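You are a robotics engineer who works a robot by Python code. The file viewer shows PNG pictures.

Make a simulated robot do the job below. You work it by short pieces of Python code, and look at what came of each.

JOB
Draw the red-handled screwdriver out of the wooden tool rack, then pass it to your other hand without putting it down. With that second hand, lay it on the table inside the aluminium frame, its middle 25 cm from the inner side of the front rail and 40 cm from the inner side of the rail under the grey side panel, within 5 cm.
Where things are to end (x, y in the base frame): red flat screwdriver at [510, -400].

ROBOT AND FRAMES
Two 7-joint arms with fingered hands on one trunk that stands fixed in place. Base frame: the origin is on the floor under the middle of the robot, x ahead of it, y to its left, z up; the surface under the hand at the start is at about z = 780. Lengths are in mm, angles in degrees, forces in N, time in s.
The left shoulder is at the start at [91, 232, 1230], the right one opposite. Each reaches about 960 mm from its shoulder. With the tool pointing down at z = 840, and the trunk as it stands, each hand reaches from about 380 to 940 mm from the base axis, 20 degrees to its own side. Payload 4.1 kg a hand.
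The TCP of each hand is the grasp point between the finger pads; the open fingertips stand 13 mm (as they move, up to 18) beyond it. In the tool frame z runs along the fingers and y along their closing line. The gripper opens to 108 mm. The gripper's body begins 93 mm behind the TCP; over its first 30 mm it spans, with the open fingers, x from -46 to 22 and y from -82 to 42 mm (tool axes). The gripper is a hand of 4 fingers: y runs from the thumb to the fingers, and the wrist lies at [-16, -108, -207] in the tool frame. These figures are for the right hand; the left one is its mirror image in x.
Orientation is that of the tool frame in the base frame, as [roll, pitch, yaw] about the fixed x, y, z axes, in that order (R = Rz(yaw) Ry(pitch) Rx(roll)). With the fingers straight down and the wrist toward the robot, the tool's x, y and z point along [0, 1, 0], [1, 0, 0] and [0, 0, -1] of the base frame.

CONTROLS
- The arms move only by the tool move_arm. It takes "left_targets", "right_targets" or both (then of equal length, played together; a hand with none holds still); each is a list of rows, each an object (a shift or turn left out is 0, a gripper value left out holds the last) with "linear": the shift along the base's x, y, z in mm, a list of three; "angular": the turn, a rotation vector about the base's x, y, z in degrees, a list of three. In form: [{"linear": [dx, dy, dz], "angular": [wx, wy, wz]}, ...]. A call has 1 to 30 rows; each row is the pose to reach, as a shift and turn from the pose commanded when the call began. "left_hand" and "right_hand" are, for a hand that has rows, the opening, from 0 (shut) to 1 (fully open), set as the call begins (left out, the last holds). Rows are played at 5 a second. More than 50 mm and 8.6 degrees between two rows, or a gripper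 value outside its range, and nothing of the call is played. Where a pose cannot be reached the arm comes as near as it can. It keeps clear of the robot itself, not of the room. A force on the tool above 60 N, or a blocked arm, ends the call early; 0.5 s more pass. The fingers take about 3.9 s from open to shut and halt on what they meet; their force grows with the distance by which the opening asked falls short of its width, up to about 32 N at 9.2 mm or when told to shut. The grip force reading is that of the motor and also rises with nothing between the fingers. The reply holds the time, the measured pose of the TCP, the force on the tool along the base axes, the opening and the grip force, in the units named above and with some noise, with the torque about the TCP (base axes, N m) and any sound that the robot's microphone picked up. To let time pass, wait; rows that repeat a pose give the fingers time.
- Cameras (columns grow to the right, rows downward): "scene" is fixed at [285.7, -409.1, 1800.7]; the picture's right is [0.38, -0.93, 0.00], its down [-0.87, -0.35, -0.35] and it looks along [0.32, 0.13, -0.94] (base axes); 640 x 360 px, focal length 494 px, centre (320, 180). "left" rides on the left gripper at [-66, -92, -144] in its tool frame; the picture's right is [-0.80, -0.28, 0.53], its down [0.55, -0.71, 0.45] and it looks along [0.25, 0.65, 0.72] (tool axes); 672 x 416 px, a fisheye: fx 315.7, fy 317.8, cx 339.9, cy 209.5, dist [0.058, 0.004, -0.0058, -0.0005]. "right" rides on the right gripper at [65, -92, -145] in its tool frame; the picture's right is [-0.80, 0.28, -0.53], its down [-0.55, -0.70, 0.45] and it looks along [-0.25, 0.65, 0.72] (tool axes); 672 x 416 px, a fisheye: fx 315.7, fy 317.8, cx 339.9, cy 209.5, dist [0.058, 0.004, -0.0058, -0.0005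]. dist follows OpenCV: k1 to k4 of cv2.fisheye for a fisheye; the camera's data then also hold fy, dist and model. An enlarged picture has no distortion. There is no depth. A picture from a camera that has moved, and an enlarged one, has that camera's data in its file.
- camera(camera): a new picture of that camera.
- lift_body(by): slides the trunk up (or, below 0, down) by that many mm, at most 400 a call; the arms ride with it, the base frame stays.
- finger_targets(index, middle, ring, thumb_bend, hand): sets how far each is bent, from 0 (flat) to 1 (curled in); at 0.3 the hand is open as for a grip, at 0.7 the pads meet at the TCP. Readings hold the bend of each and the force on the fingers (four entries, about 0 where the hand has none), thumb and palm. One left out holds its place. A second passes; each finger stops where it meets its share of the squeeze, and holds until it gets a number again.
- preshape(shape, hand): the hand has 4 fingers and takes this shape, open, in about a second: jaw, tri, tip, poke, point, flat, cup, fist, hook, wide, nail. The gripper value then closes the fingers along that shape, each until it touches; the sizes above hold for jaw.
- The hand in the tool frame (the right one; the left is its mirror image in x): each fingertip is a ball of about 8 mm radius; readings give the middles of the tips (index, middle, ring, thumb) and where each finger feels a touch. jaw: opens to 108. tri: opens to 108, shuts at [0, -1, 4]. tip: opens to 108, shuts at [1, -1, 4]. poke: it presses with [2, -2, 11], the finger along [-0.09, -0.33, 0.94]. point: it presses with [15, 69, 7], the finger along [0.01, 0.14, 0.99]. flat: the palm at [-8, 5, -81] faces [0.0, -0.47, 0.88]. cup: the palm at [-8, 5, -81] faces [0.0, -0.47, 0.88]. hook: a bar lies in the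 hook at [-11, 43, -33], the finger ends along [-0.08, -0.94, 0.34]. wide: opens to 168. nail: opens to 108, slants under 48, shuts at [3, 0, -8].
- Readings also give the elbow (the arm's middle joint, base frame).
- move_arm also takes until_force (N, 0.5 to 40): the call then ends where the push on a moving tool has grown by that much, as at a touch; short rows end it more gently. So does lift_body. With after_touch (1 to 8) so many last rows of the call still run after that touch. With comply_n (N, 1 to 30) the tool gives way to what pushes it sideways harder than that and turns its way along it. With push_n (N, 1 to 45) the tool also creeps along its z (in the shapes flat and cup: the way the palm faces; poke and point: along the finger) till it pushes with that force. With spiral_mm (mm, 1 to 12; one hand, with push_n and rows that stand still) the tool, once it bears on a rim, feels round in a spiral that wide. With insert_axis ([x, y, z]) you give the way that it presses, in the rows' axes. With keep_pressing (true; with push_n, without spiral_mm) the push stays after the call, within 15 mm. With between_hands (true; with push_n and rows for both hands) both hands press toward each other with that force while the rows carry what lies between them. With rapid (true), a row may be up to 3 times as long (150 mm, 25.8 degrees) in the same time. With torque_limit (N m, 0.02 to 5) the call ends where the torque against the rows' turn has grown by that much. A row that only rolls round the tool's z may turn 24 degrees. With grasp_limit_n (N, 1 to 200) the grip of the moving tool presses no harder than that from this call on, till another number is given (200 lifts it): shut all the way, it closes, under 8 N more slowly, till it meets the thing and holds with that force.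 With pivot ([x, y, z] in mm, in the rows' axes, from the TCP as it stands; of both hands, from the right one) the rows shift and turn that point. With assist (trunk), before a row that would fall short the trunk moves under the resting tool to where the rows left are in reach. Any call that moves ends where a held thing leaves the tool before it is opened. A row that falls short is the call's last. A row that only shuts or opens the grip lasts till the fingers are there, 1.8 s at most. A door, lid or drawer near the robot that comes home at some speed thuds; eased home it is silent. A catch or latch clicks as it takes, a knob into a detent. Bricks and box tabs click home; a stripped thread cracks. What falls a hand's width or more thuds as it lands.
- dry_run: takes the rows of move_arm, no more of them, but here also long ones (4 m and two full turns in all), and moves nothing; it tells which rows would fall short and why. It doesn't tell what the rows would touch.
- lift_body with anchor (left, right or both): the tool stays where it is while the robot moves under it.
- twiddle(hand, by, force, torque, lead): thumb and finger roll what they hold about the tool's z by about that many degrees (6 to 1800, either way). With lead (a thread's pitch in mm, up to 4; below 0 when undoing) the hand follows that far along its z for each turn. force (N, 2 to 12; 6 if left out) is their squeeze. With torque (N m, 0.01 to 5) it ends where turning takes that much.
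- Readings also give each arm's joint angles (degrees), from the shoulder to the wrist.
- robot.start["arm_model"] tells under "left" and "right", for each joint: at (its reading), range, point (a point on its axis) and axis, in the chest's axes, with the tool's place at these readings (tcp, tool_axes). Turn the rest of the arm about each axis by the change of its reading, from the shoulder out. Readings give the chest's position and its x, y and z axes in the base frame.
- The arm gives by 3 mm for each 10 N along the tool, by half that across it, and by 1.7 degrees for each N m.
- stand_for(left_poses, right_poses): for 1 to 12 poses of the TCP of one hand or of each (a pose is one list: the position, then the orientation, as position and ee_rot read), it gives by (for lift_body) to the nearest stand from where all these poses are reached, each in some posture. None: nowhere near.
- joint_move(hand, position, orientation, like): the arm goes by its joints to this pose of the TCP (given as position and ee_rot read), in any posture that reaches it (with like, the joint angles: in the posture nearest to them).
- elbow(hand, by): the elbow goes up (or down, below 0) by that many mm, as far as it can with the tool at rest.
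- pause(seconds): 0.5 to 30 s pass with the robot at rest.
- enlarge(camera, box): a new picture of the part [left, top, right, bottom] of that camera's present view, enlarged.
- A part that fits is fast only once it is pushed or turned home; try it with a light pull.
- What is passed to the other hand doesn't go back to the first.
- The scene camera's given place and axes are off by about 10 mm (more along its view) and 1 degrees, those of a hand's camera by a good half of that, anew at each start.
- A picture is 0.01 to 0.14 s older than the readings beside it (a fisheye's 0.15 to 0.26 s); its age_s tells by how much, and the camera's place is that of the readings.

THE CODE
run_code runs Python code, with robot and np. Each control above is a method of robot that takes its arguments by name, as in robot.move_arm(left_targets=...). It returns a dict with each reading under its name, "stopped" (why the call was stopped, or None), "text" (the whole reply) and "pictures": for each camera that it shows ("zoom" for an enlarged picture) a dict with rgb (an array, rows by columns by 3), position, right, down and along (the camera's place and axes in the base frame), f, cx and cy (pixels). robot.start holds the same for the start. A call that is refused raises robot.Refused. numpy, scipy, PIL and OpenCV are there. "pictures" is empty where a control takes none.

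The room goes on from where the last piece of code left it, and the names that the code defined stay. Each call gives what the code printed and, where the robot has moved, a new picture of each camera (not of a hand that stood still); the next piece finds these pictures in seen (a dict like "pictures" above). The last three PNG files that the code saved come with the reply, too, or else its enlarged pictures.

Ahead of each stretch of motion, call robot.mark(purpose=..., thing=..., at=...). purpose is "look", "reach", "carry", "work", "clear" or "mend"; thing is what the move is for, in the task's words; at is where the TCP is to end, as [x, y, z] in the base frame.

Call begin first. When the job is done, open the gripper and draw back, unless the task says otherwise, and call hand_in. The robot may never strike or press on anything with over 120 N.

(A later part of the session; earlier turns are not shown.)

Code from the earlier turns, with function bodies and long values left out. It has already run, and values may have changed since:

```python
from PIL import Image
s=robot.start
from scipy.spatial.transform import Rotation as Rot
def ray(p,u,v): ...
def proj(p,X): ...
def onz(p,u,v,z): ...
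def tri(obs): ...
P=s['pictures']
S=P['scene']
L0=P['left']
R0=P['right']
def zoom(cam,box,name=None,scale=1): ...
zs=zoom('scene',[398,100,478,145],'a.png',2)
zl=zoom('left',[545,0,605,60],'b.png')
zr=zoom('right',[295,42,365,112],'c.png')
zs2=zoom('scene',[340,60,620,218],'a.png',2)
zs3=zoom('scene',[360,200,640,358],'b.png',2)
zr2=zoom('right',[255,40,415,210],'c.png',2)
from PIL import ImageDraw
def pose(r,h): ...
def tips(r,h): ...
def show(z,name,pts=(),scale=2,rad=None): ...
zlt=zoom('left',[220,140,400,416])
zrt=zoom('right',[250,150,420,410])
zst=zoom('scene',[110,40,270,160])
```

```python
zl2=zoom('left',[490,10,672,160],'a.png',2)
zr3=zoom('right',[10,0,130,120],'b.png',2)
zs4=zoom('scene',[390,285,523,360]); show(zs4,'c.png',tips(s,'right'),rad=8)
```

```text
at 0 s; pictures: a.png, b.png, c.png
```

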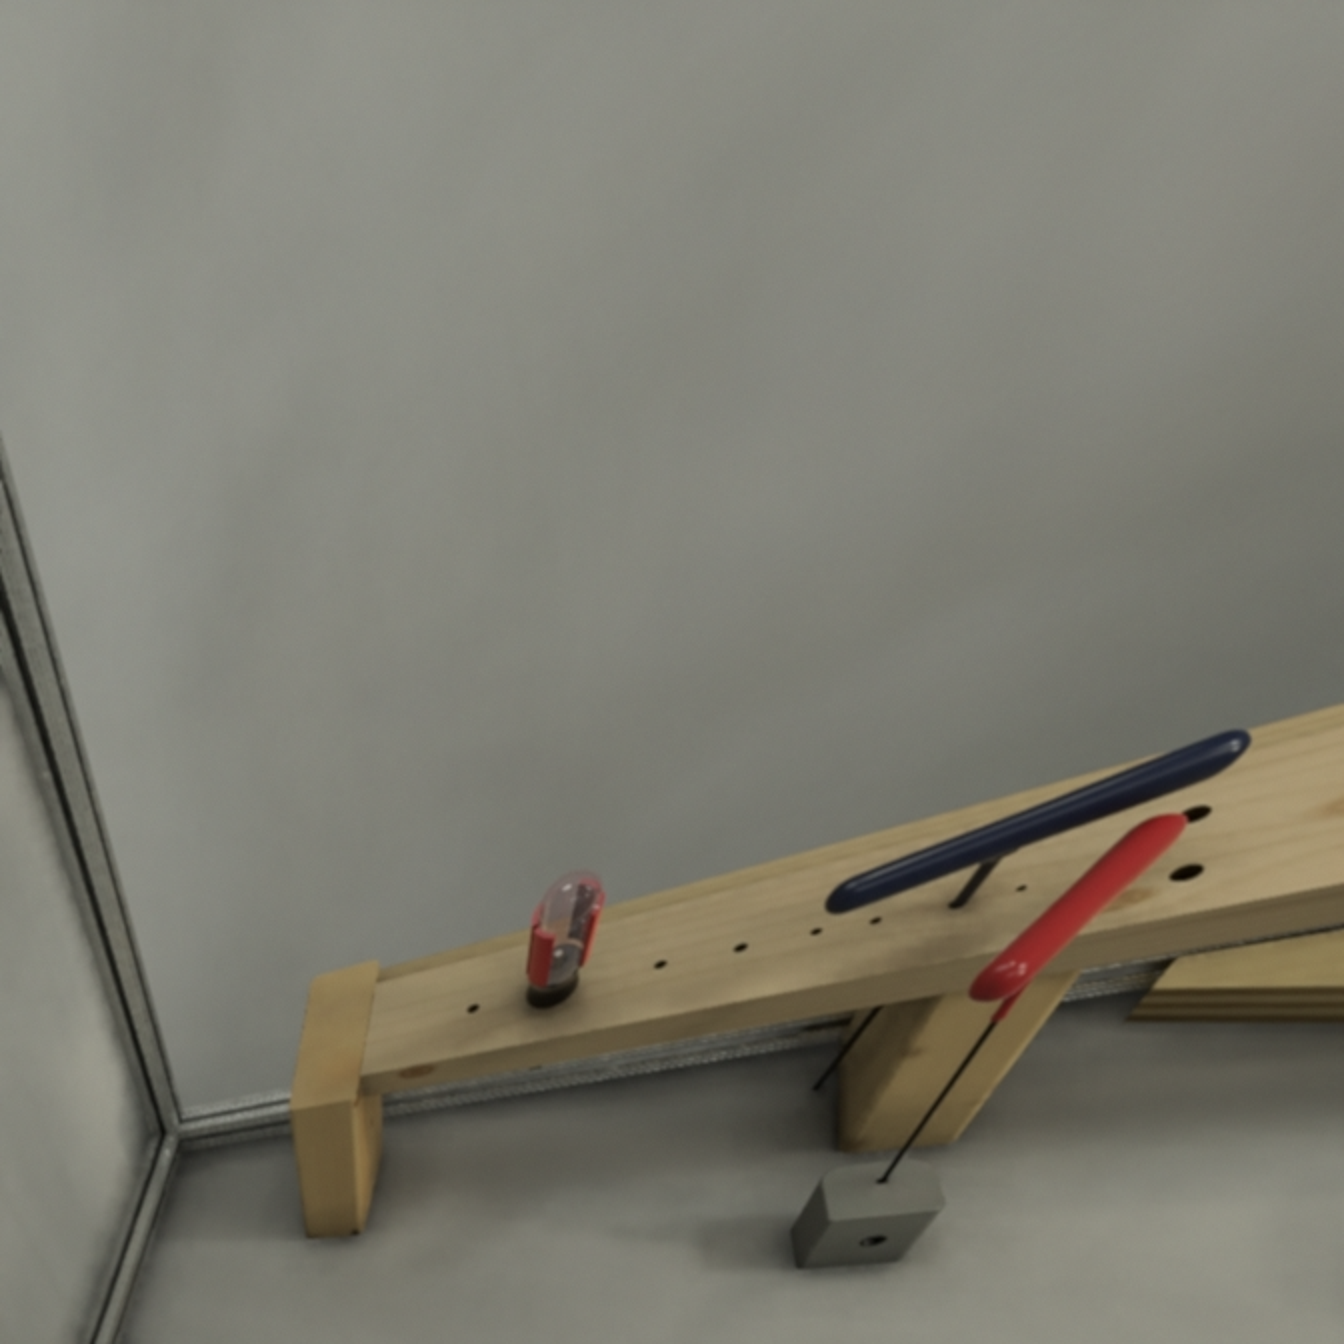

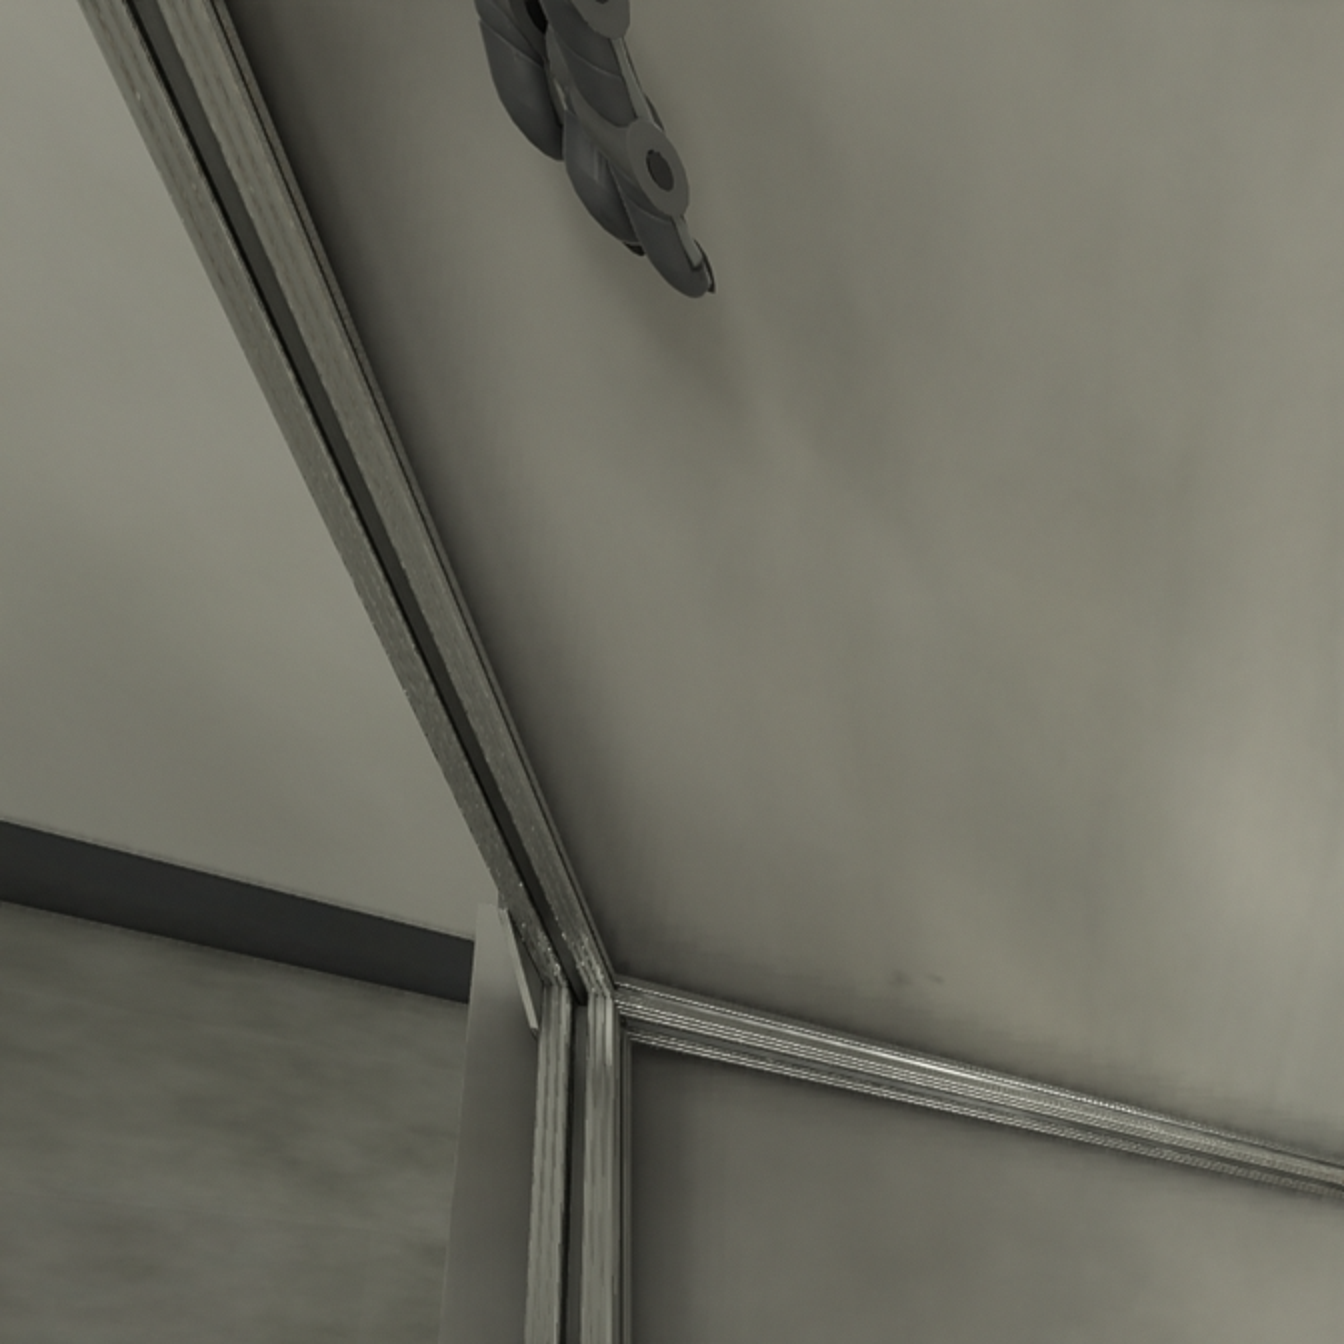

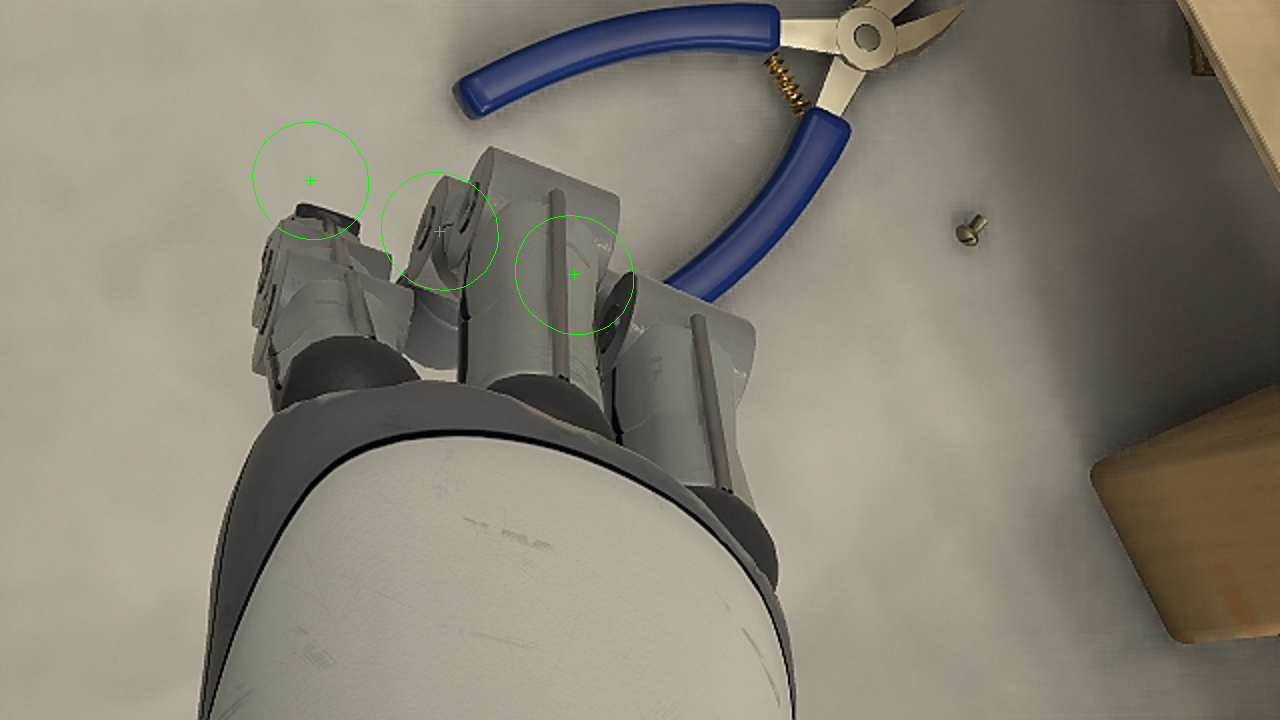

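```python
from scipy.optimize import least_squares
# observation: (camera name, picture, u, v) with u,v in picture pixels
def o(c,z,u,v,sc=2): return (c,z,u/sc,v/sc)
OBS={
'dome':[o('scene',zs,567,272),o('left',zl,313,270,1),o('right',zr,353,167,1)],
'ball':[o('scene',zs,750,440),o('left',zl,274,462,1),o('right',zr,336,461,1)],
'h+1':[o('scene',zs2,528.5,387),o('left',zl,505,414,1),o('right',zr,401,614,1)],
'h-1':[o('scene',zs,649,223),o('left',zl,103,508,1),o('right',zr,288,372,1)],
'h+2':[o('scene',zs2,555,440.5),o('left',zl2,741,947),o('right',zr2,727,668)],
'h+3':[o('scene',zs2,579,487),o('left',zl2,816,931.5),o('right',zr2,758,742)],
'h+4':[o('left',zl2,875.5,920.5),o('right',zr2,777.5,796.5)],
'big1':[o('scene',zs2,656,682.5),o('left',zl2,1186,872.5)],
'big2':[o('scene',zs2,711,657),o('left',zl2,1195,813.5)],
'blocktop':[o('scene',zs3,356,72.5),o('left',zl2,882,1180),o('right',zr2,427,1126)],
'blockside':[o('scene',zs3,308,107),o('left',zl2,873,1241),o('right',zr2,327,1178)],
'redend':[o('scene',zs2,498,654),o('left',zl2,998,1018),o('right',zr2,606,944)],
'plpivot':[o('scene',zs4,867,37),o('right',zrt,661,542)],
'screw':[o('scene',zs4,969,234),o('right',zrt,697,652)],
'boardcorner':[o('scene',zs2,342,184),o('left',zl2,359,1077),o('right',zr2,433,231)],
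'legfoot':[o('scene',zs2,271,319),o('left',zl2,357,1234),o('right',zr2,207,556)],
'legfoot2':[o('scene',zs2,244,268),o('left',zl2,306,1236),o('right',zr2,174,475)],
'flcorner':[o('scene',zst,607,625),o('left',zlt,1020,922),o('right',zr3,631,1044)],
'spot':[o('scene',zst,866,367),o('left',zlt,989,515),o('right',zr3,901,979)],
'spot2':[o('scene',zst,912,339),o('left',zlt,998,463),o('right',zr3,936,977)],
'redA':[o('scene',zs2,440,609),o('right',zr2,574,759)],
'redB':[o('scene',zs2,618,629),o('right',zr2,836,901)],
'blueA':[o('scene',zs2,547,478),o('right',zr2,754,647)],
}
soft={'dome':2,'ball':3,'legfoot':2,'legfoot2':2,'flcorner':3,'spot':3,'spot2':3,'redA':3,'redB':3,'blueA':3,'h-1':1.5}
tl,tr=tips(s,'left'),tips(s,'right')
KNOWN=[(tl[0],o('left',zlt,752,250)),(tl[1],o('left',zlt,665,314)),(tl[2],o('left',zlt,565,357)),(tl[3],o('left',zlt,917,1150)),
(tr[0],o('right',zrt,737,166)),(tr[1],o('right',zrt,835,234)),(tr[3],o('right',zrt,525,1120)),
(tl[0],o('scene',zst,704,222)),(tl[3],o('scene',zst,427,582)),(tl[0],o('right',zr3,672,250)),(tr[0],o('scene',zs4,315,265))]
def corr(p,x):
    B=np.array([p['right'],p['down'],p['along']],float).T
    q=dict(p);B2=B@Rot.from_rotvec(x[3:],degrees=True).as_matrix()
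    q['position']=np.array(p['position'])+B@x[:3];q['right'],q['down'],q['along']=B2.T
    return q
CI={'scene':0,'left':1,'right':2}
def bundle(OBS,KNOWN,verbose=True):
    names=list(OBS)
    X0=[tri([ob[1:] for ob in OBS[n]])[0] for n in names]
    def rr(C,ob,X):
        q=corr(ob[1],C[CI[ob[0]]]);oo,d=ray(q,ob[2],ob[3]);w=X-oo;n=np.linalg.norm(w)
        return np.cross(w/n,d),n
    def res(x):
        C=x[:18].reshape(3,6);X=x[18:].reshape(-1,3);r=[]
        r+=list(C[0]/[8,8,14,.7,.7,.7])+list(C[1]/[4.5,4.5,6,.45,.45,.45])+list(C[2]/[4.5,4.5,6,.45,.45,.45])
        for n,Xi in zip(names,X):
            for ob in OBS[n]: r+=list(rr(C,ob,Xi)[0]/(0.0007*soft.get(n,1)))
        for Xi,ob in KNOWN:
            e,n=rr(C,ob,Xi);r+=list(e*n/1.2)
        return np.array(r)
    f=least_squares(res,np.r_[np.zeros(18),np.ravel(X0)],loss='soft_l1',x_scale='jac')
    C=f.x[:18].reshape(3,6);X=dict(zip(names,f.x[18:].reshape(-1,3)))
    sd=np.sqrt(np.diag(np.linalg.inv(f.jac.T@f.jac)))
    if verbose:
        print(C,f.cost);print(sd[:18].reshape(3,6))
        for i,n in enumerate(names): print(n,X[n].round(1),sd[18+3*i:21+3*i].round(1),[round(float(np.linalg.norm(rr(C,ob,X[n])[0])*rr(C,ob,X[n])[1]),1) for ob in OBS[n]])
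        print([round(float(np.linalg.norm(rr(C,ob,Xi)[0])*rr(C,ob,Xi)[1]),1) for Xi,ob in KNOWN])
    return C,X
C,X=bundle(OBS,KNOWN)
ax=X['dome']-X['ball'];print(np.linalg.norm(ax));ax/=np.linalg.norm(ax);print(ax,np.degrees(np.arccos(ax[2])))
pts=np.array([X[n] for n in ['h+1','h-1','h+2','h+3','h+4','big1','big2','boardcorner']]);u,sv,vt=np.linalg.svd(pts-pts.mean(0));print(sv,vt)
def cc(c,p): return corr(p,C[CI[c]])
```

```text
[[ 3.878 -6.64  -7.441  0.522 -0.463  0.049]
 [-1.72  -0.831  7.241  0.497  0.173 -0.277]
 [ 4.426  4.575  7.627 -0.364 -0.124  0.388]] 12.353702039110093
[[4.092 4.018 1.965 0.297 0.291 0.153]
 [1.223 1.401 1.864 0.318 0.271 0.183]
 [1.233 1.441 1.824 0.282 0.289 0.135]]
dome [ 767.6 -434.9 1000.3] [2.4 1.1 2.6] [0.5, 0.1, 0.2]
ball [ 797.  -465.2  926.8] [3.2 1.7 3.4] [0.5, 0.2, 0.2]
h+1 [ 770.9 -496.5  922.1] [2.7 1.3 3. ] [0.2, 0.0, 0.1]
h-1 [ 824.  -444.6  921.5] [3.  1.4 3.2] [0.9, 0.2, 0.5]
h+2 [ 750.8 -514.5  922.1] [2.7 1.3 3. ] [0.1, 0.1, 0.1]
h+3 [ 734.2 -530.1  921.6] [2.6 1.3 3. ] [0.1, 0.0, 0.0]
h+4 [ 721.2 -540.7  921.4] [2.6 1.4 3. ] [0.0, 0.0]
big1 [ 663.1 -584.2  918.7] [2.5 1.7 3.2] [0.1, 0.0]
big2 [ 678.8 -600.6  926.5] [2.6 1.7 3.2] [0.2, 0.1]
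blocktop [ 655.1 -517.8  820.8] [2.7 1.5 3.3] [0.1, 0.2, 0.2]
blockside [ 637.9 -504.2  801. ] [2.7 1.5 3.4] [0.3, 0.3, 0.1]
redend [ 656.1 -522.2  906.7] [2.4 1.3 2.8] [0.7, 0.3, 0.1]
plpivot [ 551.2 -647.8  790.3] [3.1 2.4 5. ] [0.0, 0.0]
screw [ 521.2 -680.   784.1] [3.1 2.7 5.3] [0.1, 0.0]
boardcorner [ 843.4 -390.   910.6] [2.9 1.3 3.1] [0.3, 0.3, 0.7]
legfoot [ 835.9 -378.5  780.3] [3.7 1.8 4.1] [0.4, 0.1, 0.2]
legfoot2 [ 860.8 -355.5  779.3] [4.1 1.8 4.4] [2.1, 1.5, 0.9]
flcorner [615.8  66.4 780.4] [2.9 3.  4.8] [1.3, 0.1, 0.4]
spot [725.9  -5.5 850.7] [3.4 2.5 4.3] [1.7, 0.2, 0.5]
spot2 [737.6 -19.2 859.5] [3.3 2.4 4.1] [1.0, 0.2, 0.5]
redA [ 647.  -489.8  951.7] [3.8 1.4 3.9] [0.8, 0.2]
redB [ 667.4 -557.5  947.6] [4.  1.8 4.1] [0.9, 0.3]
blueA [ 716.7 -512.5  954.4] [4.2 1.6 4. ] [0.1, 0.0]
[1.0, 0.2, 1.0, 1.0, 0.5, 0.5, 0.6, 0.8, 0.4, 0.6, 0.4]
84.76599818348075
[-0.347  0.357  0.867] 29.876964895555947
[248.368  25.798   0.881] [[-0.674 -0.738  0.031]
 [ 0.698 -0.622  0.355]
 [ 0.243 -0.261 -0.934]]
at 0 s; pictures: none, as the robot has not moved
```

```python
za=zoom('right',[0,300,420,416],'a.png',1.5 and 1)
zb=zoom('left',[380,290,672,416],'b.png',1)
zc=zoom('scene',[480,270,640,360],'c.png',2)
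for z in (za,zb,zc): print({a:(b if a!='rgb' else b.shape) for a,b in z.items()})
```

```text
{'position': array([ 255.1, -452.7, 1264.6]), 'right': array([ 0.285, -0.797,  0.532]), 'down': array([-0.705, -0.55 , -0.447]), 'along': array([ 0.649, -0.248, -0.719]), 'f': 275.7, 'cx': 590.9, 'cy': 80.8, 'age_s': 0.198, 'rgb': (672, 672, 3)}
{'position': array([ 466.7, -123.7, 1275.9]), 'right': array([-0.282, -0.797, -0.534]), 'down': array([-0.708,  0.549, -0.445]), 'along': array([ 0.648,  0.253, -0.718]), 'f': 333.5, 'cx': -43.5, 'cy': -43.5, 'age_s': 0.242, 'rgb': (672, 672, 3)}
{'position': array([ 285.7, -409.1, 1800.7]), 'right': array([ 0.375, -0.927,  0.   ]), 'down': array([-0.869, -0.352, -0.349]), 'along': array([ 0.323,  0.131, -0.937]), 'f': 1978.2, 'cx': -640.0, 'cy': -360.0, 'age_s': 0.105, 'rgb': (360, 640, 3)}
at 0 s; pictures: a.png, b.png, c.png
```

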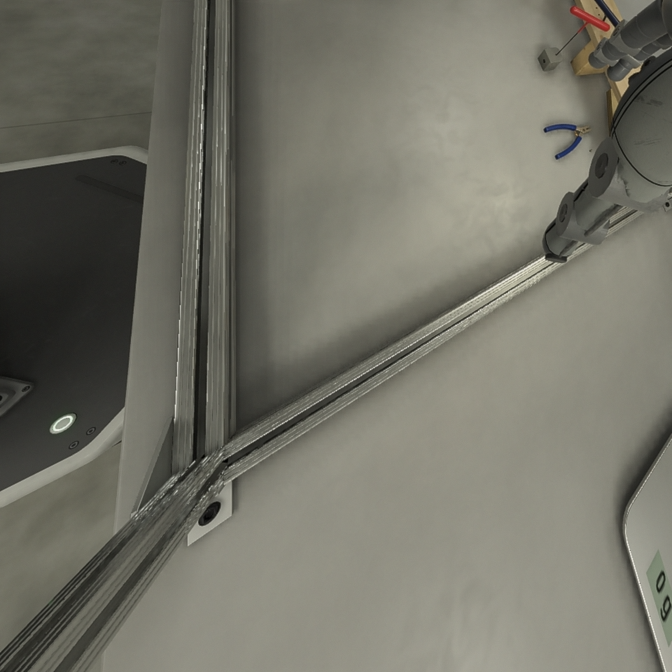

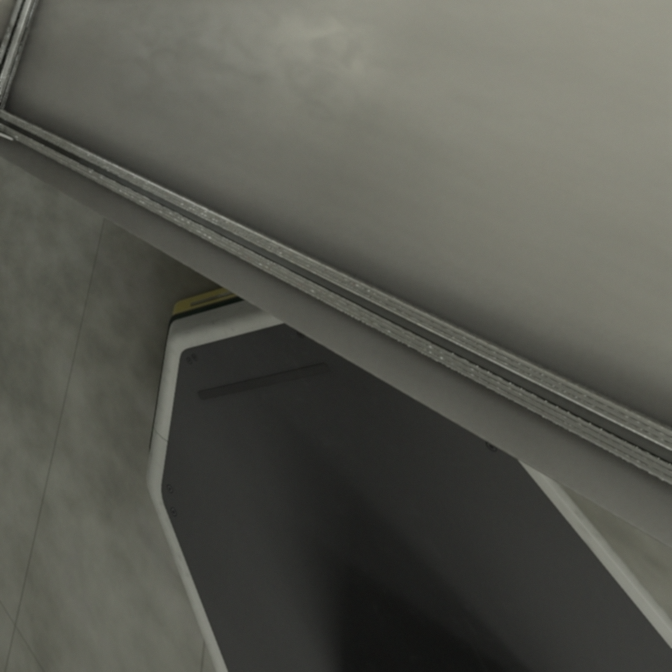

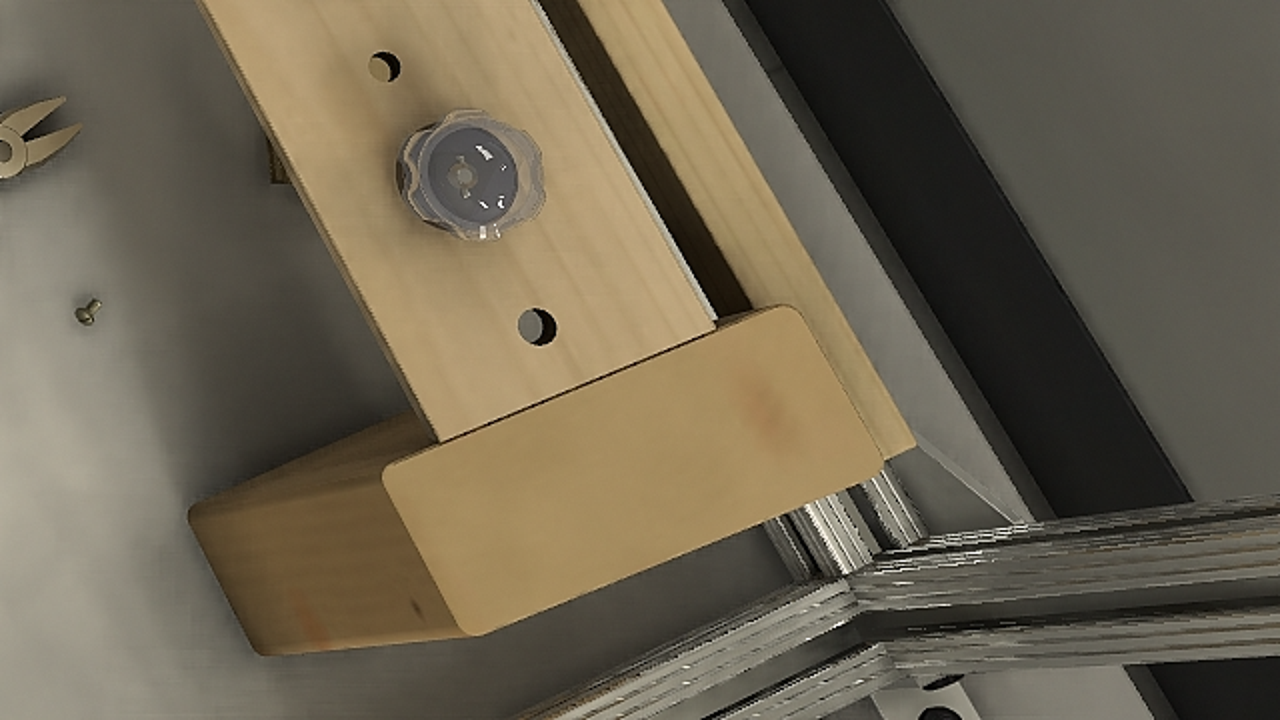

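```python
zac=cc('right',za)
print('inner corner',onz(zac,237,435,780),'top-of-rail post', onz(zac,222,447,810),onz(zac,175,478,810),onz(zac,226,482,810))
pc=onz(zac,237,435,780)+[-21,0,0]
for zz in range(780,1500,50): print(zz,proj(zac,[pc[0],pc[1],zz]))
Sc=cc('scene',S)
for n,uv in dict(fl=(186,144),bl=(417,57),fr=(258,358)).items(): print(n,onz(Sc,*uv,780))
print(onz(cc('scene',zc),795,580,780))
za2=zoom('right',[0,330,672,416],'a.png',2)
zb2=zoom('left',[0,0,672,416],'b.png',2)
zb3=zoom('right',[0,0,672,416],'c.png',2)
for z in (za2,zb2,zb3): print({a:(b if a!='rgb' else b.shape) for a,b in z.items()})
```

```text
inner corner [ 104.934 -440.842  780.   ] top-of-rail post [ 107.651 -438.083  810.   ] [  90.808 -423.833  810.   ] [  92.502 -456.112  810.   ]
780 [209.046 473.831]
830 [175.261 515.498]
880 [125.934 576.333]
930 [ 47.135 673.516]
980 [-98.798 853.495]
1030 [-461.332 1300.606]
1080 [-2910.446  4321.09 ]
1130 [ 2147.192 -1916.478]
1180 [1083.67 -604.84]
1230 [ 822.047 -282.181]
1280 [ 703.681 -136.2  ]
1330 [636.197 -52.972]
1380 [592.591   0.807]
1430 [562.094  38.419]
1480 [539.568  66.2  ]
fl [618.986  63.798 780.   ]
bl [1041.621 -354.405  780.   ]
fr [ 260.469 -283.531  780.   ]
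[  467.044 -1057.891   780.   ]
{'position': array([ 255.1, -452.7, 1264.6]), 'right': array([ 0.285, -0.797,  0.532]), 'down': array([-0.705, -0.55 , -0.447]), 'along': array([ 0.649, -0.248, -0.719]), 'f': 156.7, 'cx': 335.8, 'cy': 335.8, 'age_s': 0.198, 'rgb': (672, 672, 3)}
{'position': array([ 466.7, -123.7, 1275.9]), 'right': array([-0.282, -0.797, -0.534]), 'down': array([-0.708,  0.549, -0.445]), 'along': array([ 0.648,  0.253, -0.718]), 'f': 156.7, 'cx': 335.8, 'cy': 335.8, 'age_s': 0.242, 'rgb': (672, 672, 3)}
{'position': array([ 255.1, -452.7, 1264.6]), 'right': array([ 0.285, -0.797,  0.532]), 'down': array([-0.705, -0.55 , -0.447]), 'along': array([ 0.649, -0.248, -0.719]), 'f': 156.7, 'cx': 335.8, 'cy': 335.8, 'age_s': 0.198, 'rgb': (672, 672, 3)}
at 0 s; pictures: a.png, b.png, c.png
```

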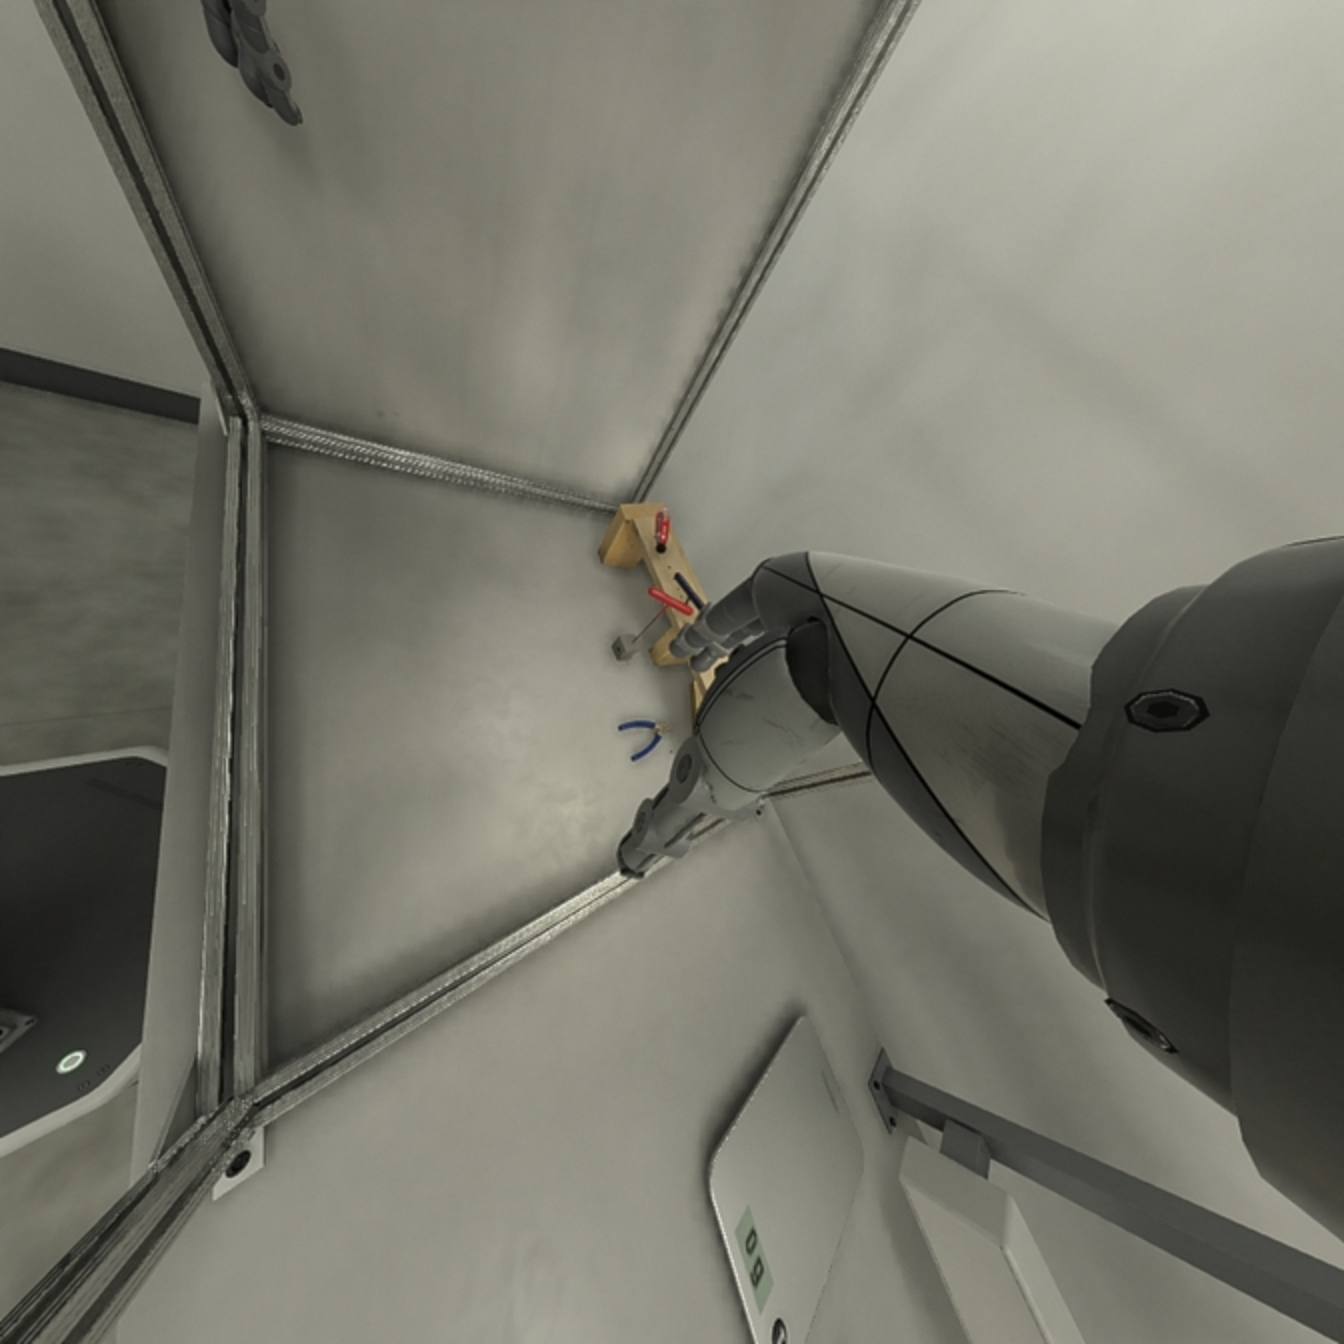

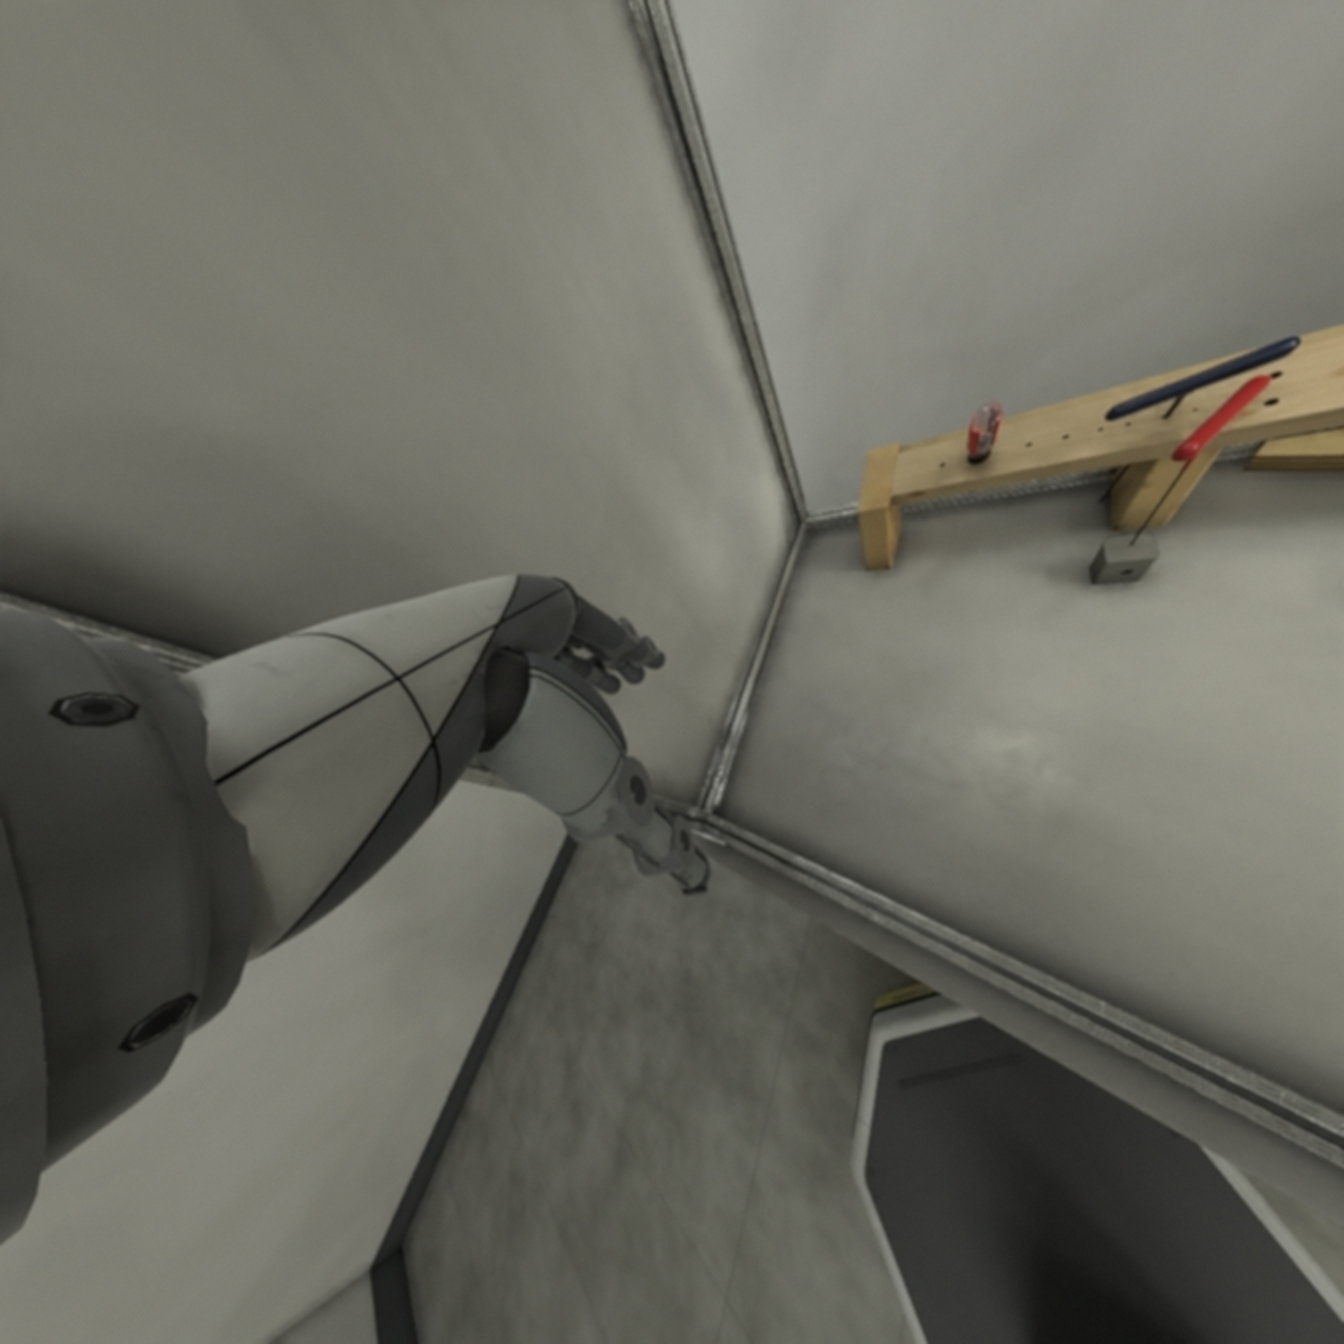

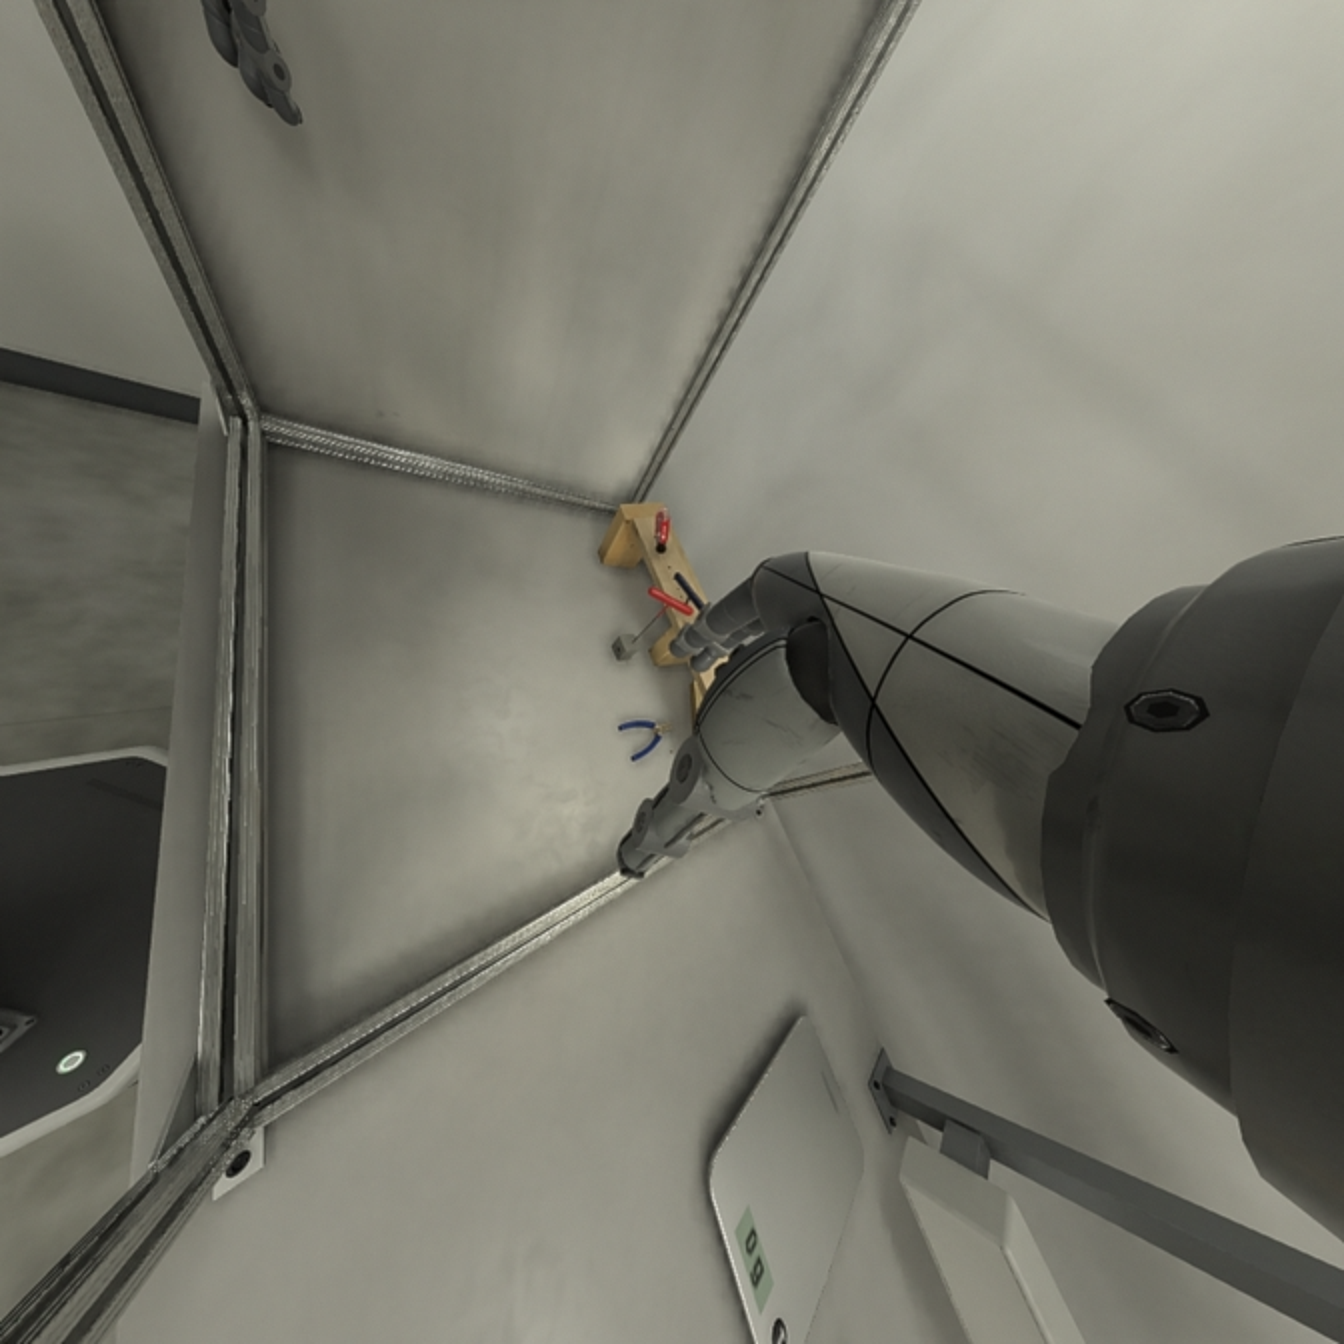

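```python
O=np.array([617.,66,0]);U=np.array([1,-1,0])/2**.5;V=np.array([-1,-1,0])/2**.5
def cell(p): d=np.array(p)-O; return np.array([d@U,d@V,p[2]])
def onplane(p,u,v,n,c):
    oo,d=ray(p,u,v); return oo+d*(c-(oo-O)@n)/(d@n)
w=cc('right',zb3);wl=cc('left',zb2)
print('back-left post top of pic',cell(onplane(w,905/2,0,V,-12)),cell(onplane(wl,645/2,0,V,-12)))
print('front-left post top of pic',cell(onplane(w,70/2,0,V,-12)),cell(onplane(wl,0,603/2,V,-12)))
print('front-right post',cell(onplane(w,30/2,1343/2,U,-12)))
print('scene top-right',cell(onplane(Sc,638,1,U,610)))
print('back right inner',cell(onz(Sc,480+795/8,270+580/8,780)),cell([105,-441,780]),cell([1041.6,-354.4,780]))
for n in ['dome','ball','redA','redB','blueA','plpivot','blocktop']: print(n,cell(X[n]))
zq=zoom('scene',[560,0,640,45],'a.png',1)
zq2=zoom('scene',[0,0,213,120],'b.png',2)
zq3=zoom('scene',[0,0,640,360],'c.png',2)
```

```text
back-left post top of pic [ 606.338  -12.    1469.165] [ 595.815  -12.    1351.394]
front-left post top of pic [ -10.436  -12.    1087.163] [  -2.795  -12.    1327.675]
front-right post [-12.    721.436 956.607]
scene top-right [ 610.     337.144 1334.234]
back right inner [589.988 718.706 780.   ] [ -3.536 720.542 780.   ] [597.505  -2.97  780.   ]
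dome [ 460.697  247.718 1000.261]
ball [502.918 248.299 926.761]
redA [414.24  371.85  951.658]
redB [476.472 405.227 947.596]
blueA [479.575 338.542 954.437]
plpivot [458.204 551.212 790.297]
blocktop [439.774 385.855 820.775]
at 0 s; pictures: a.png, b.png, c.png
```

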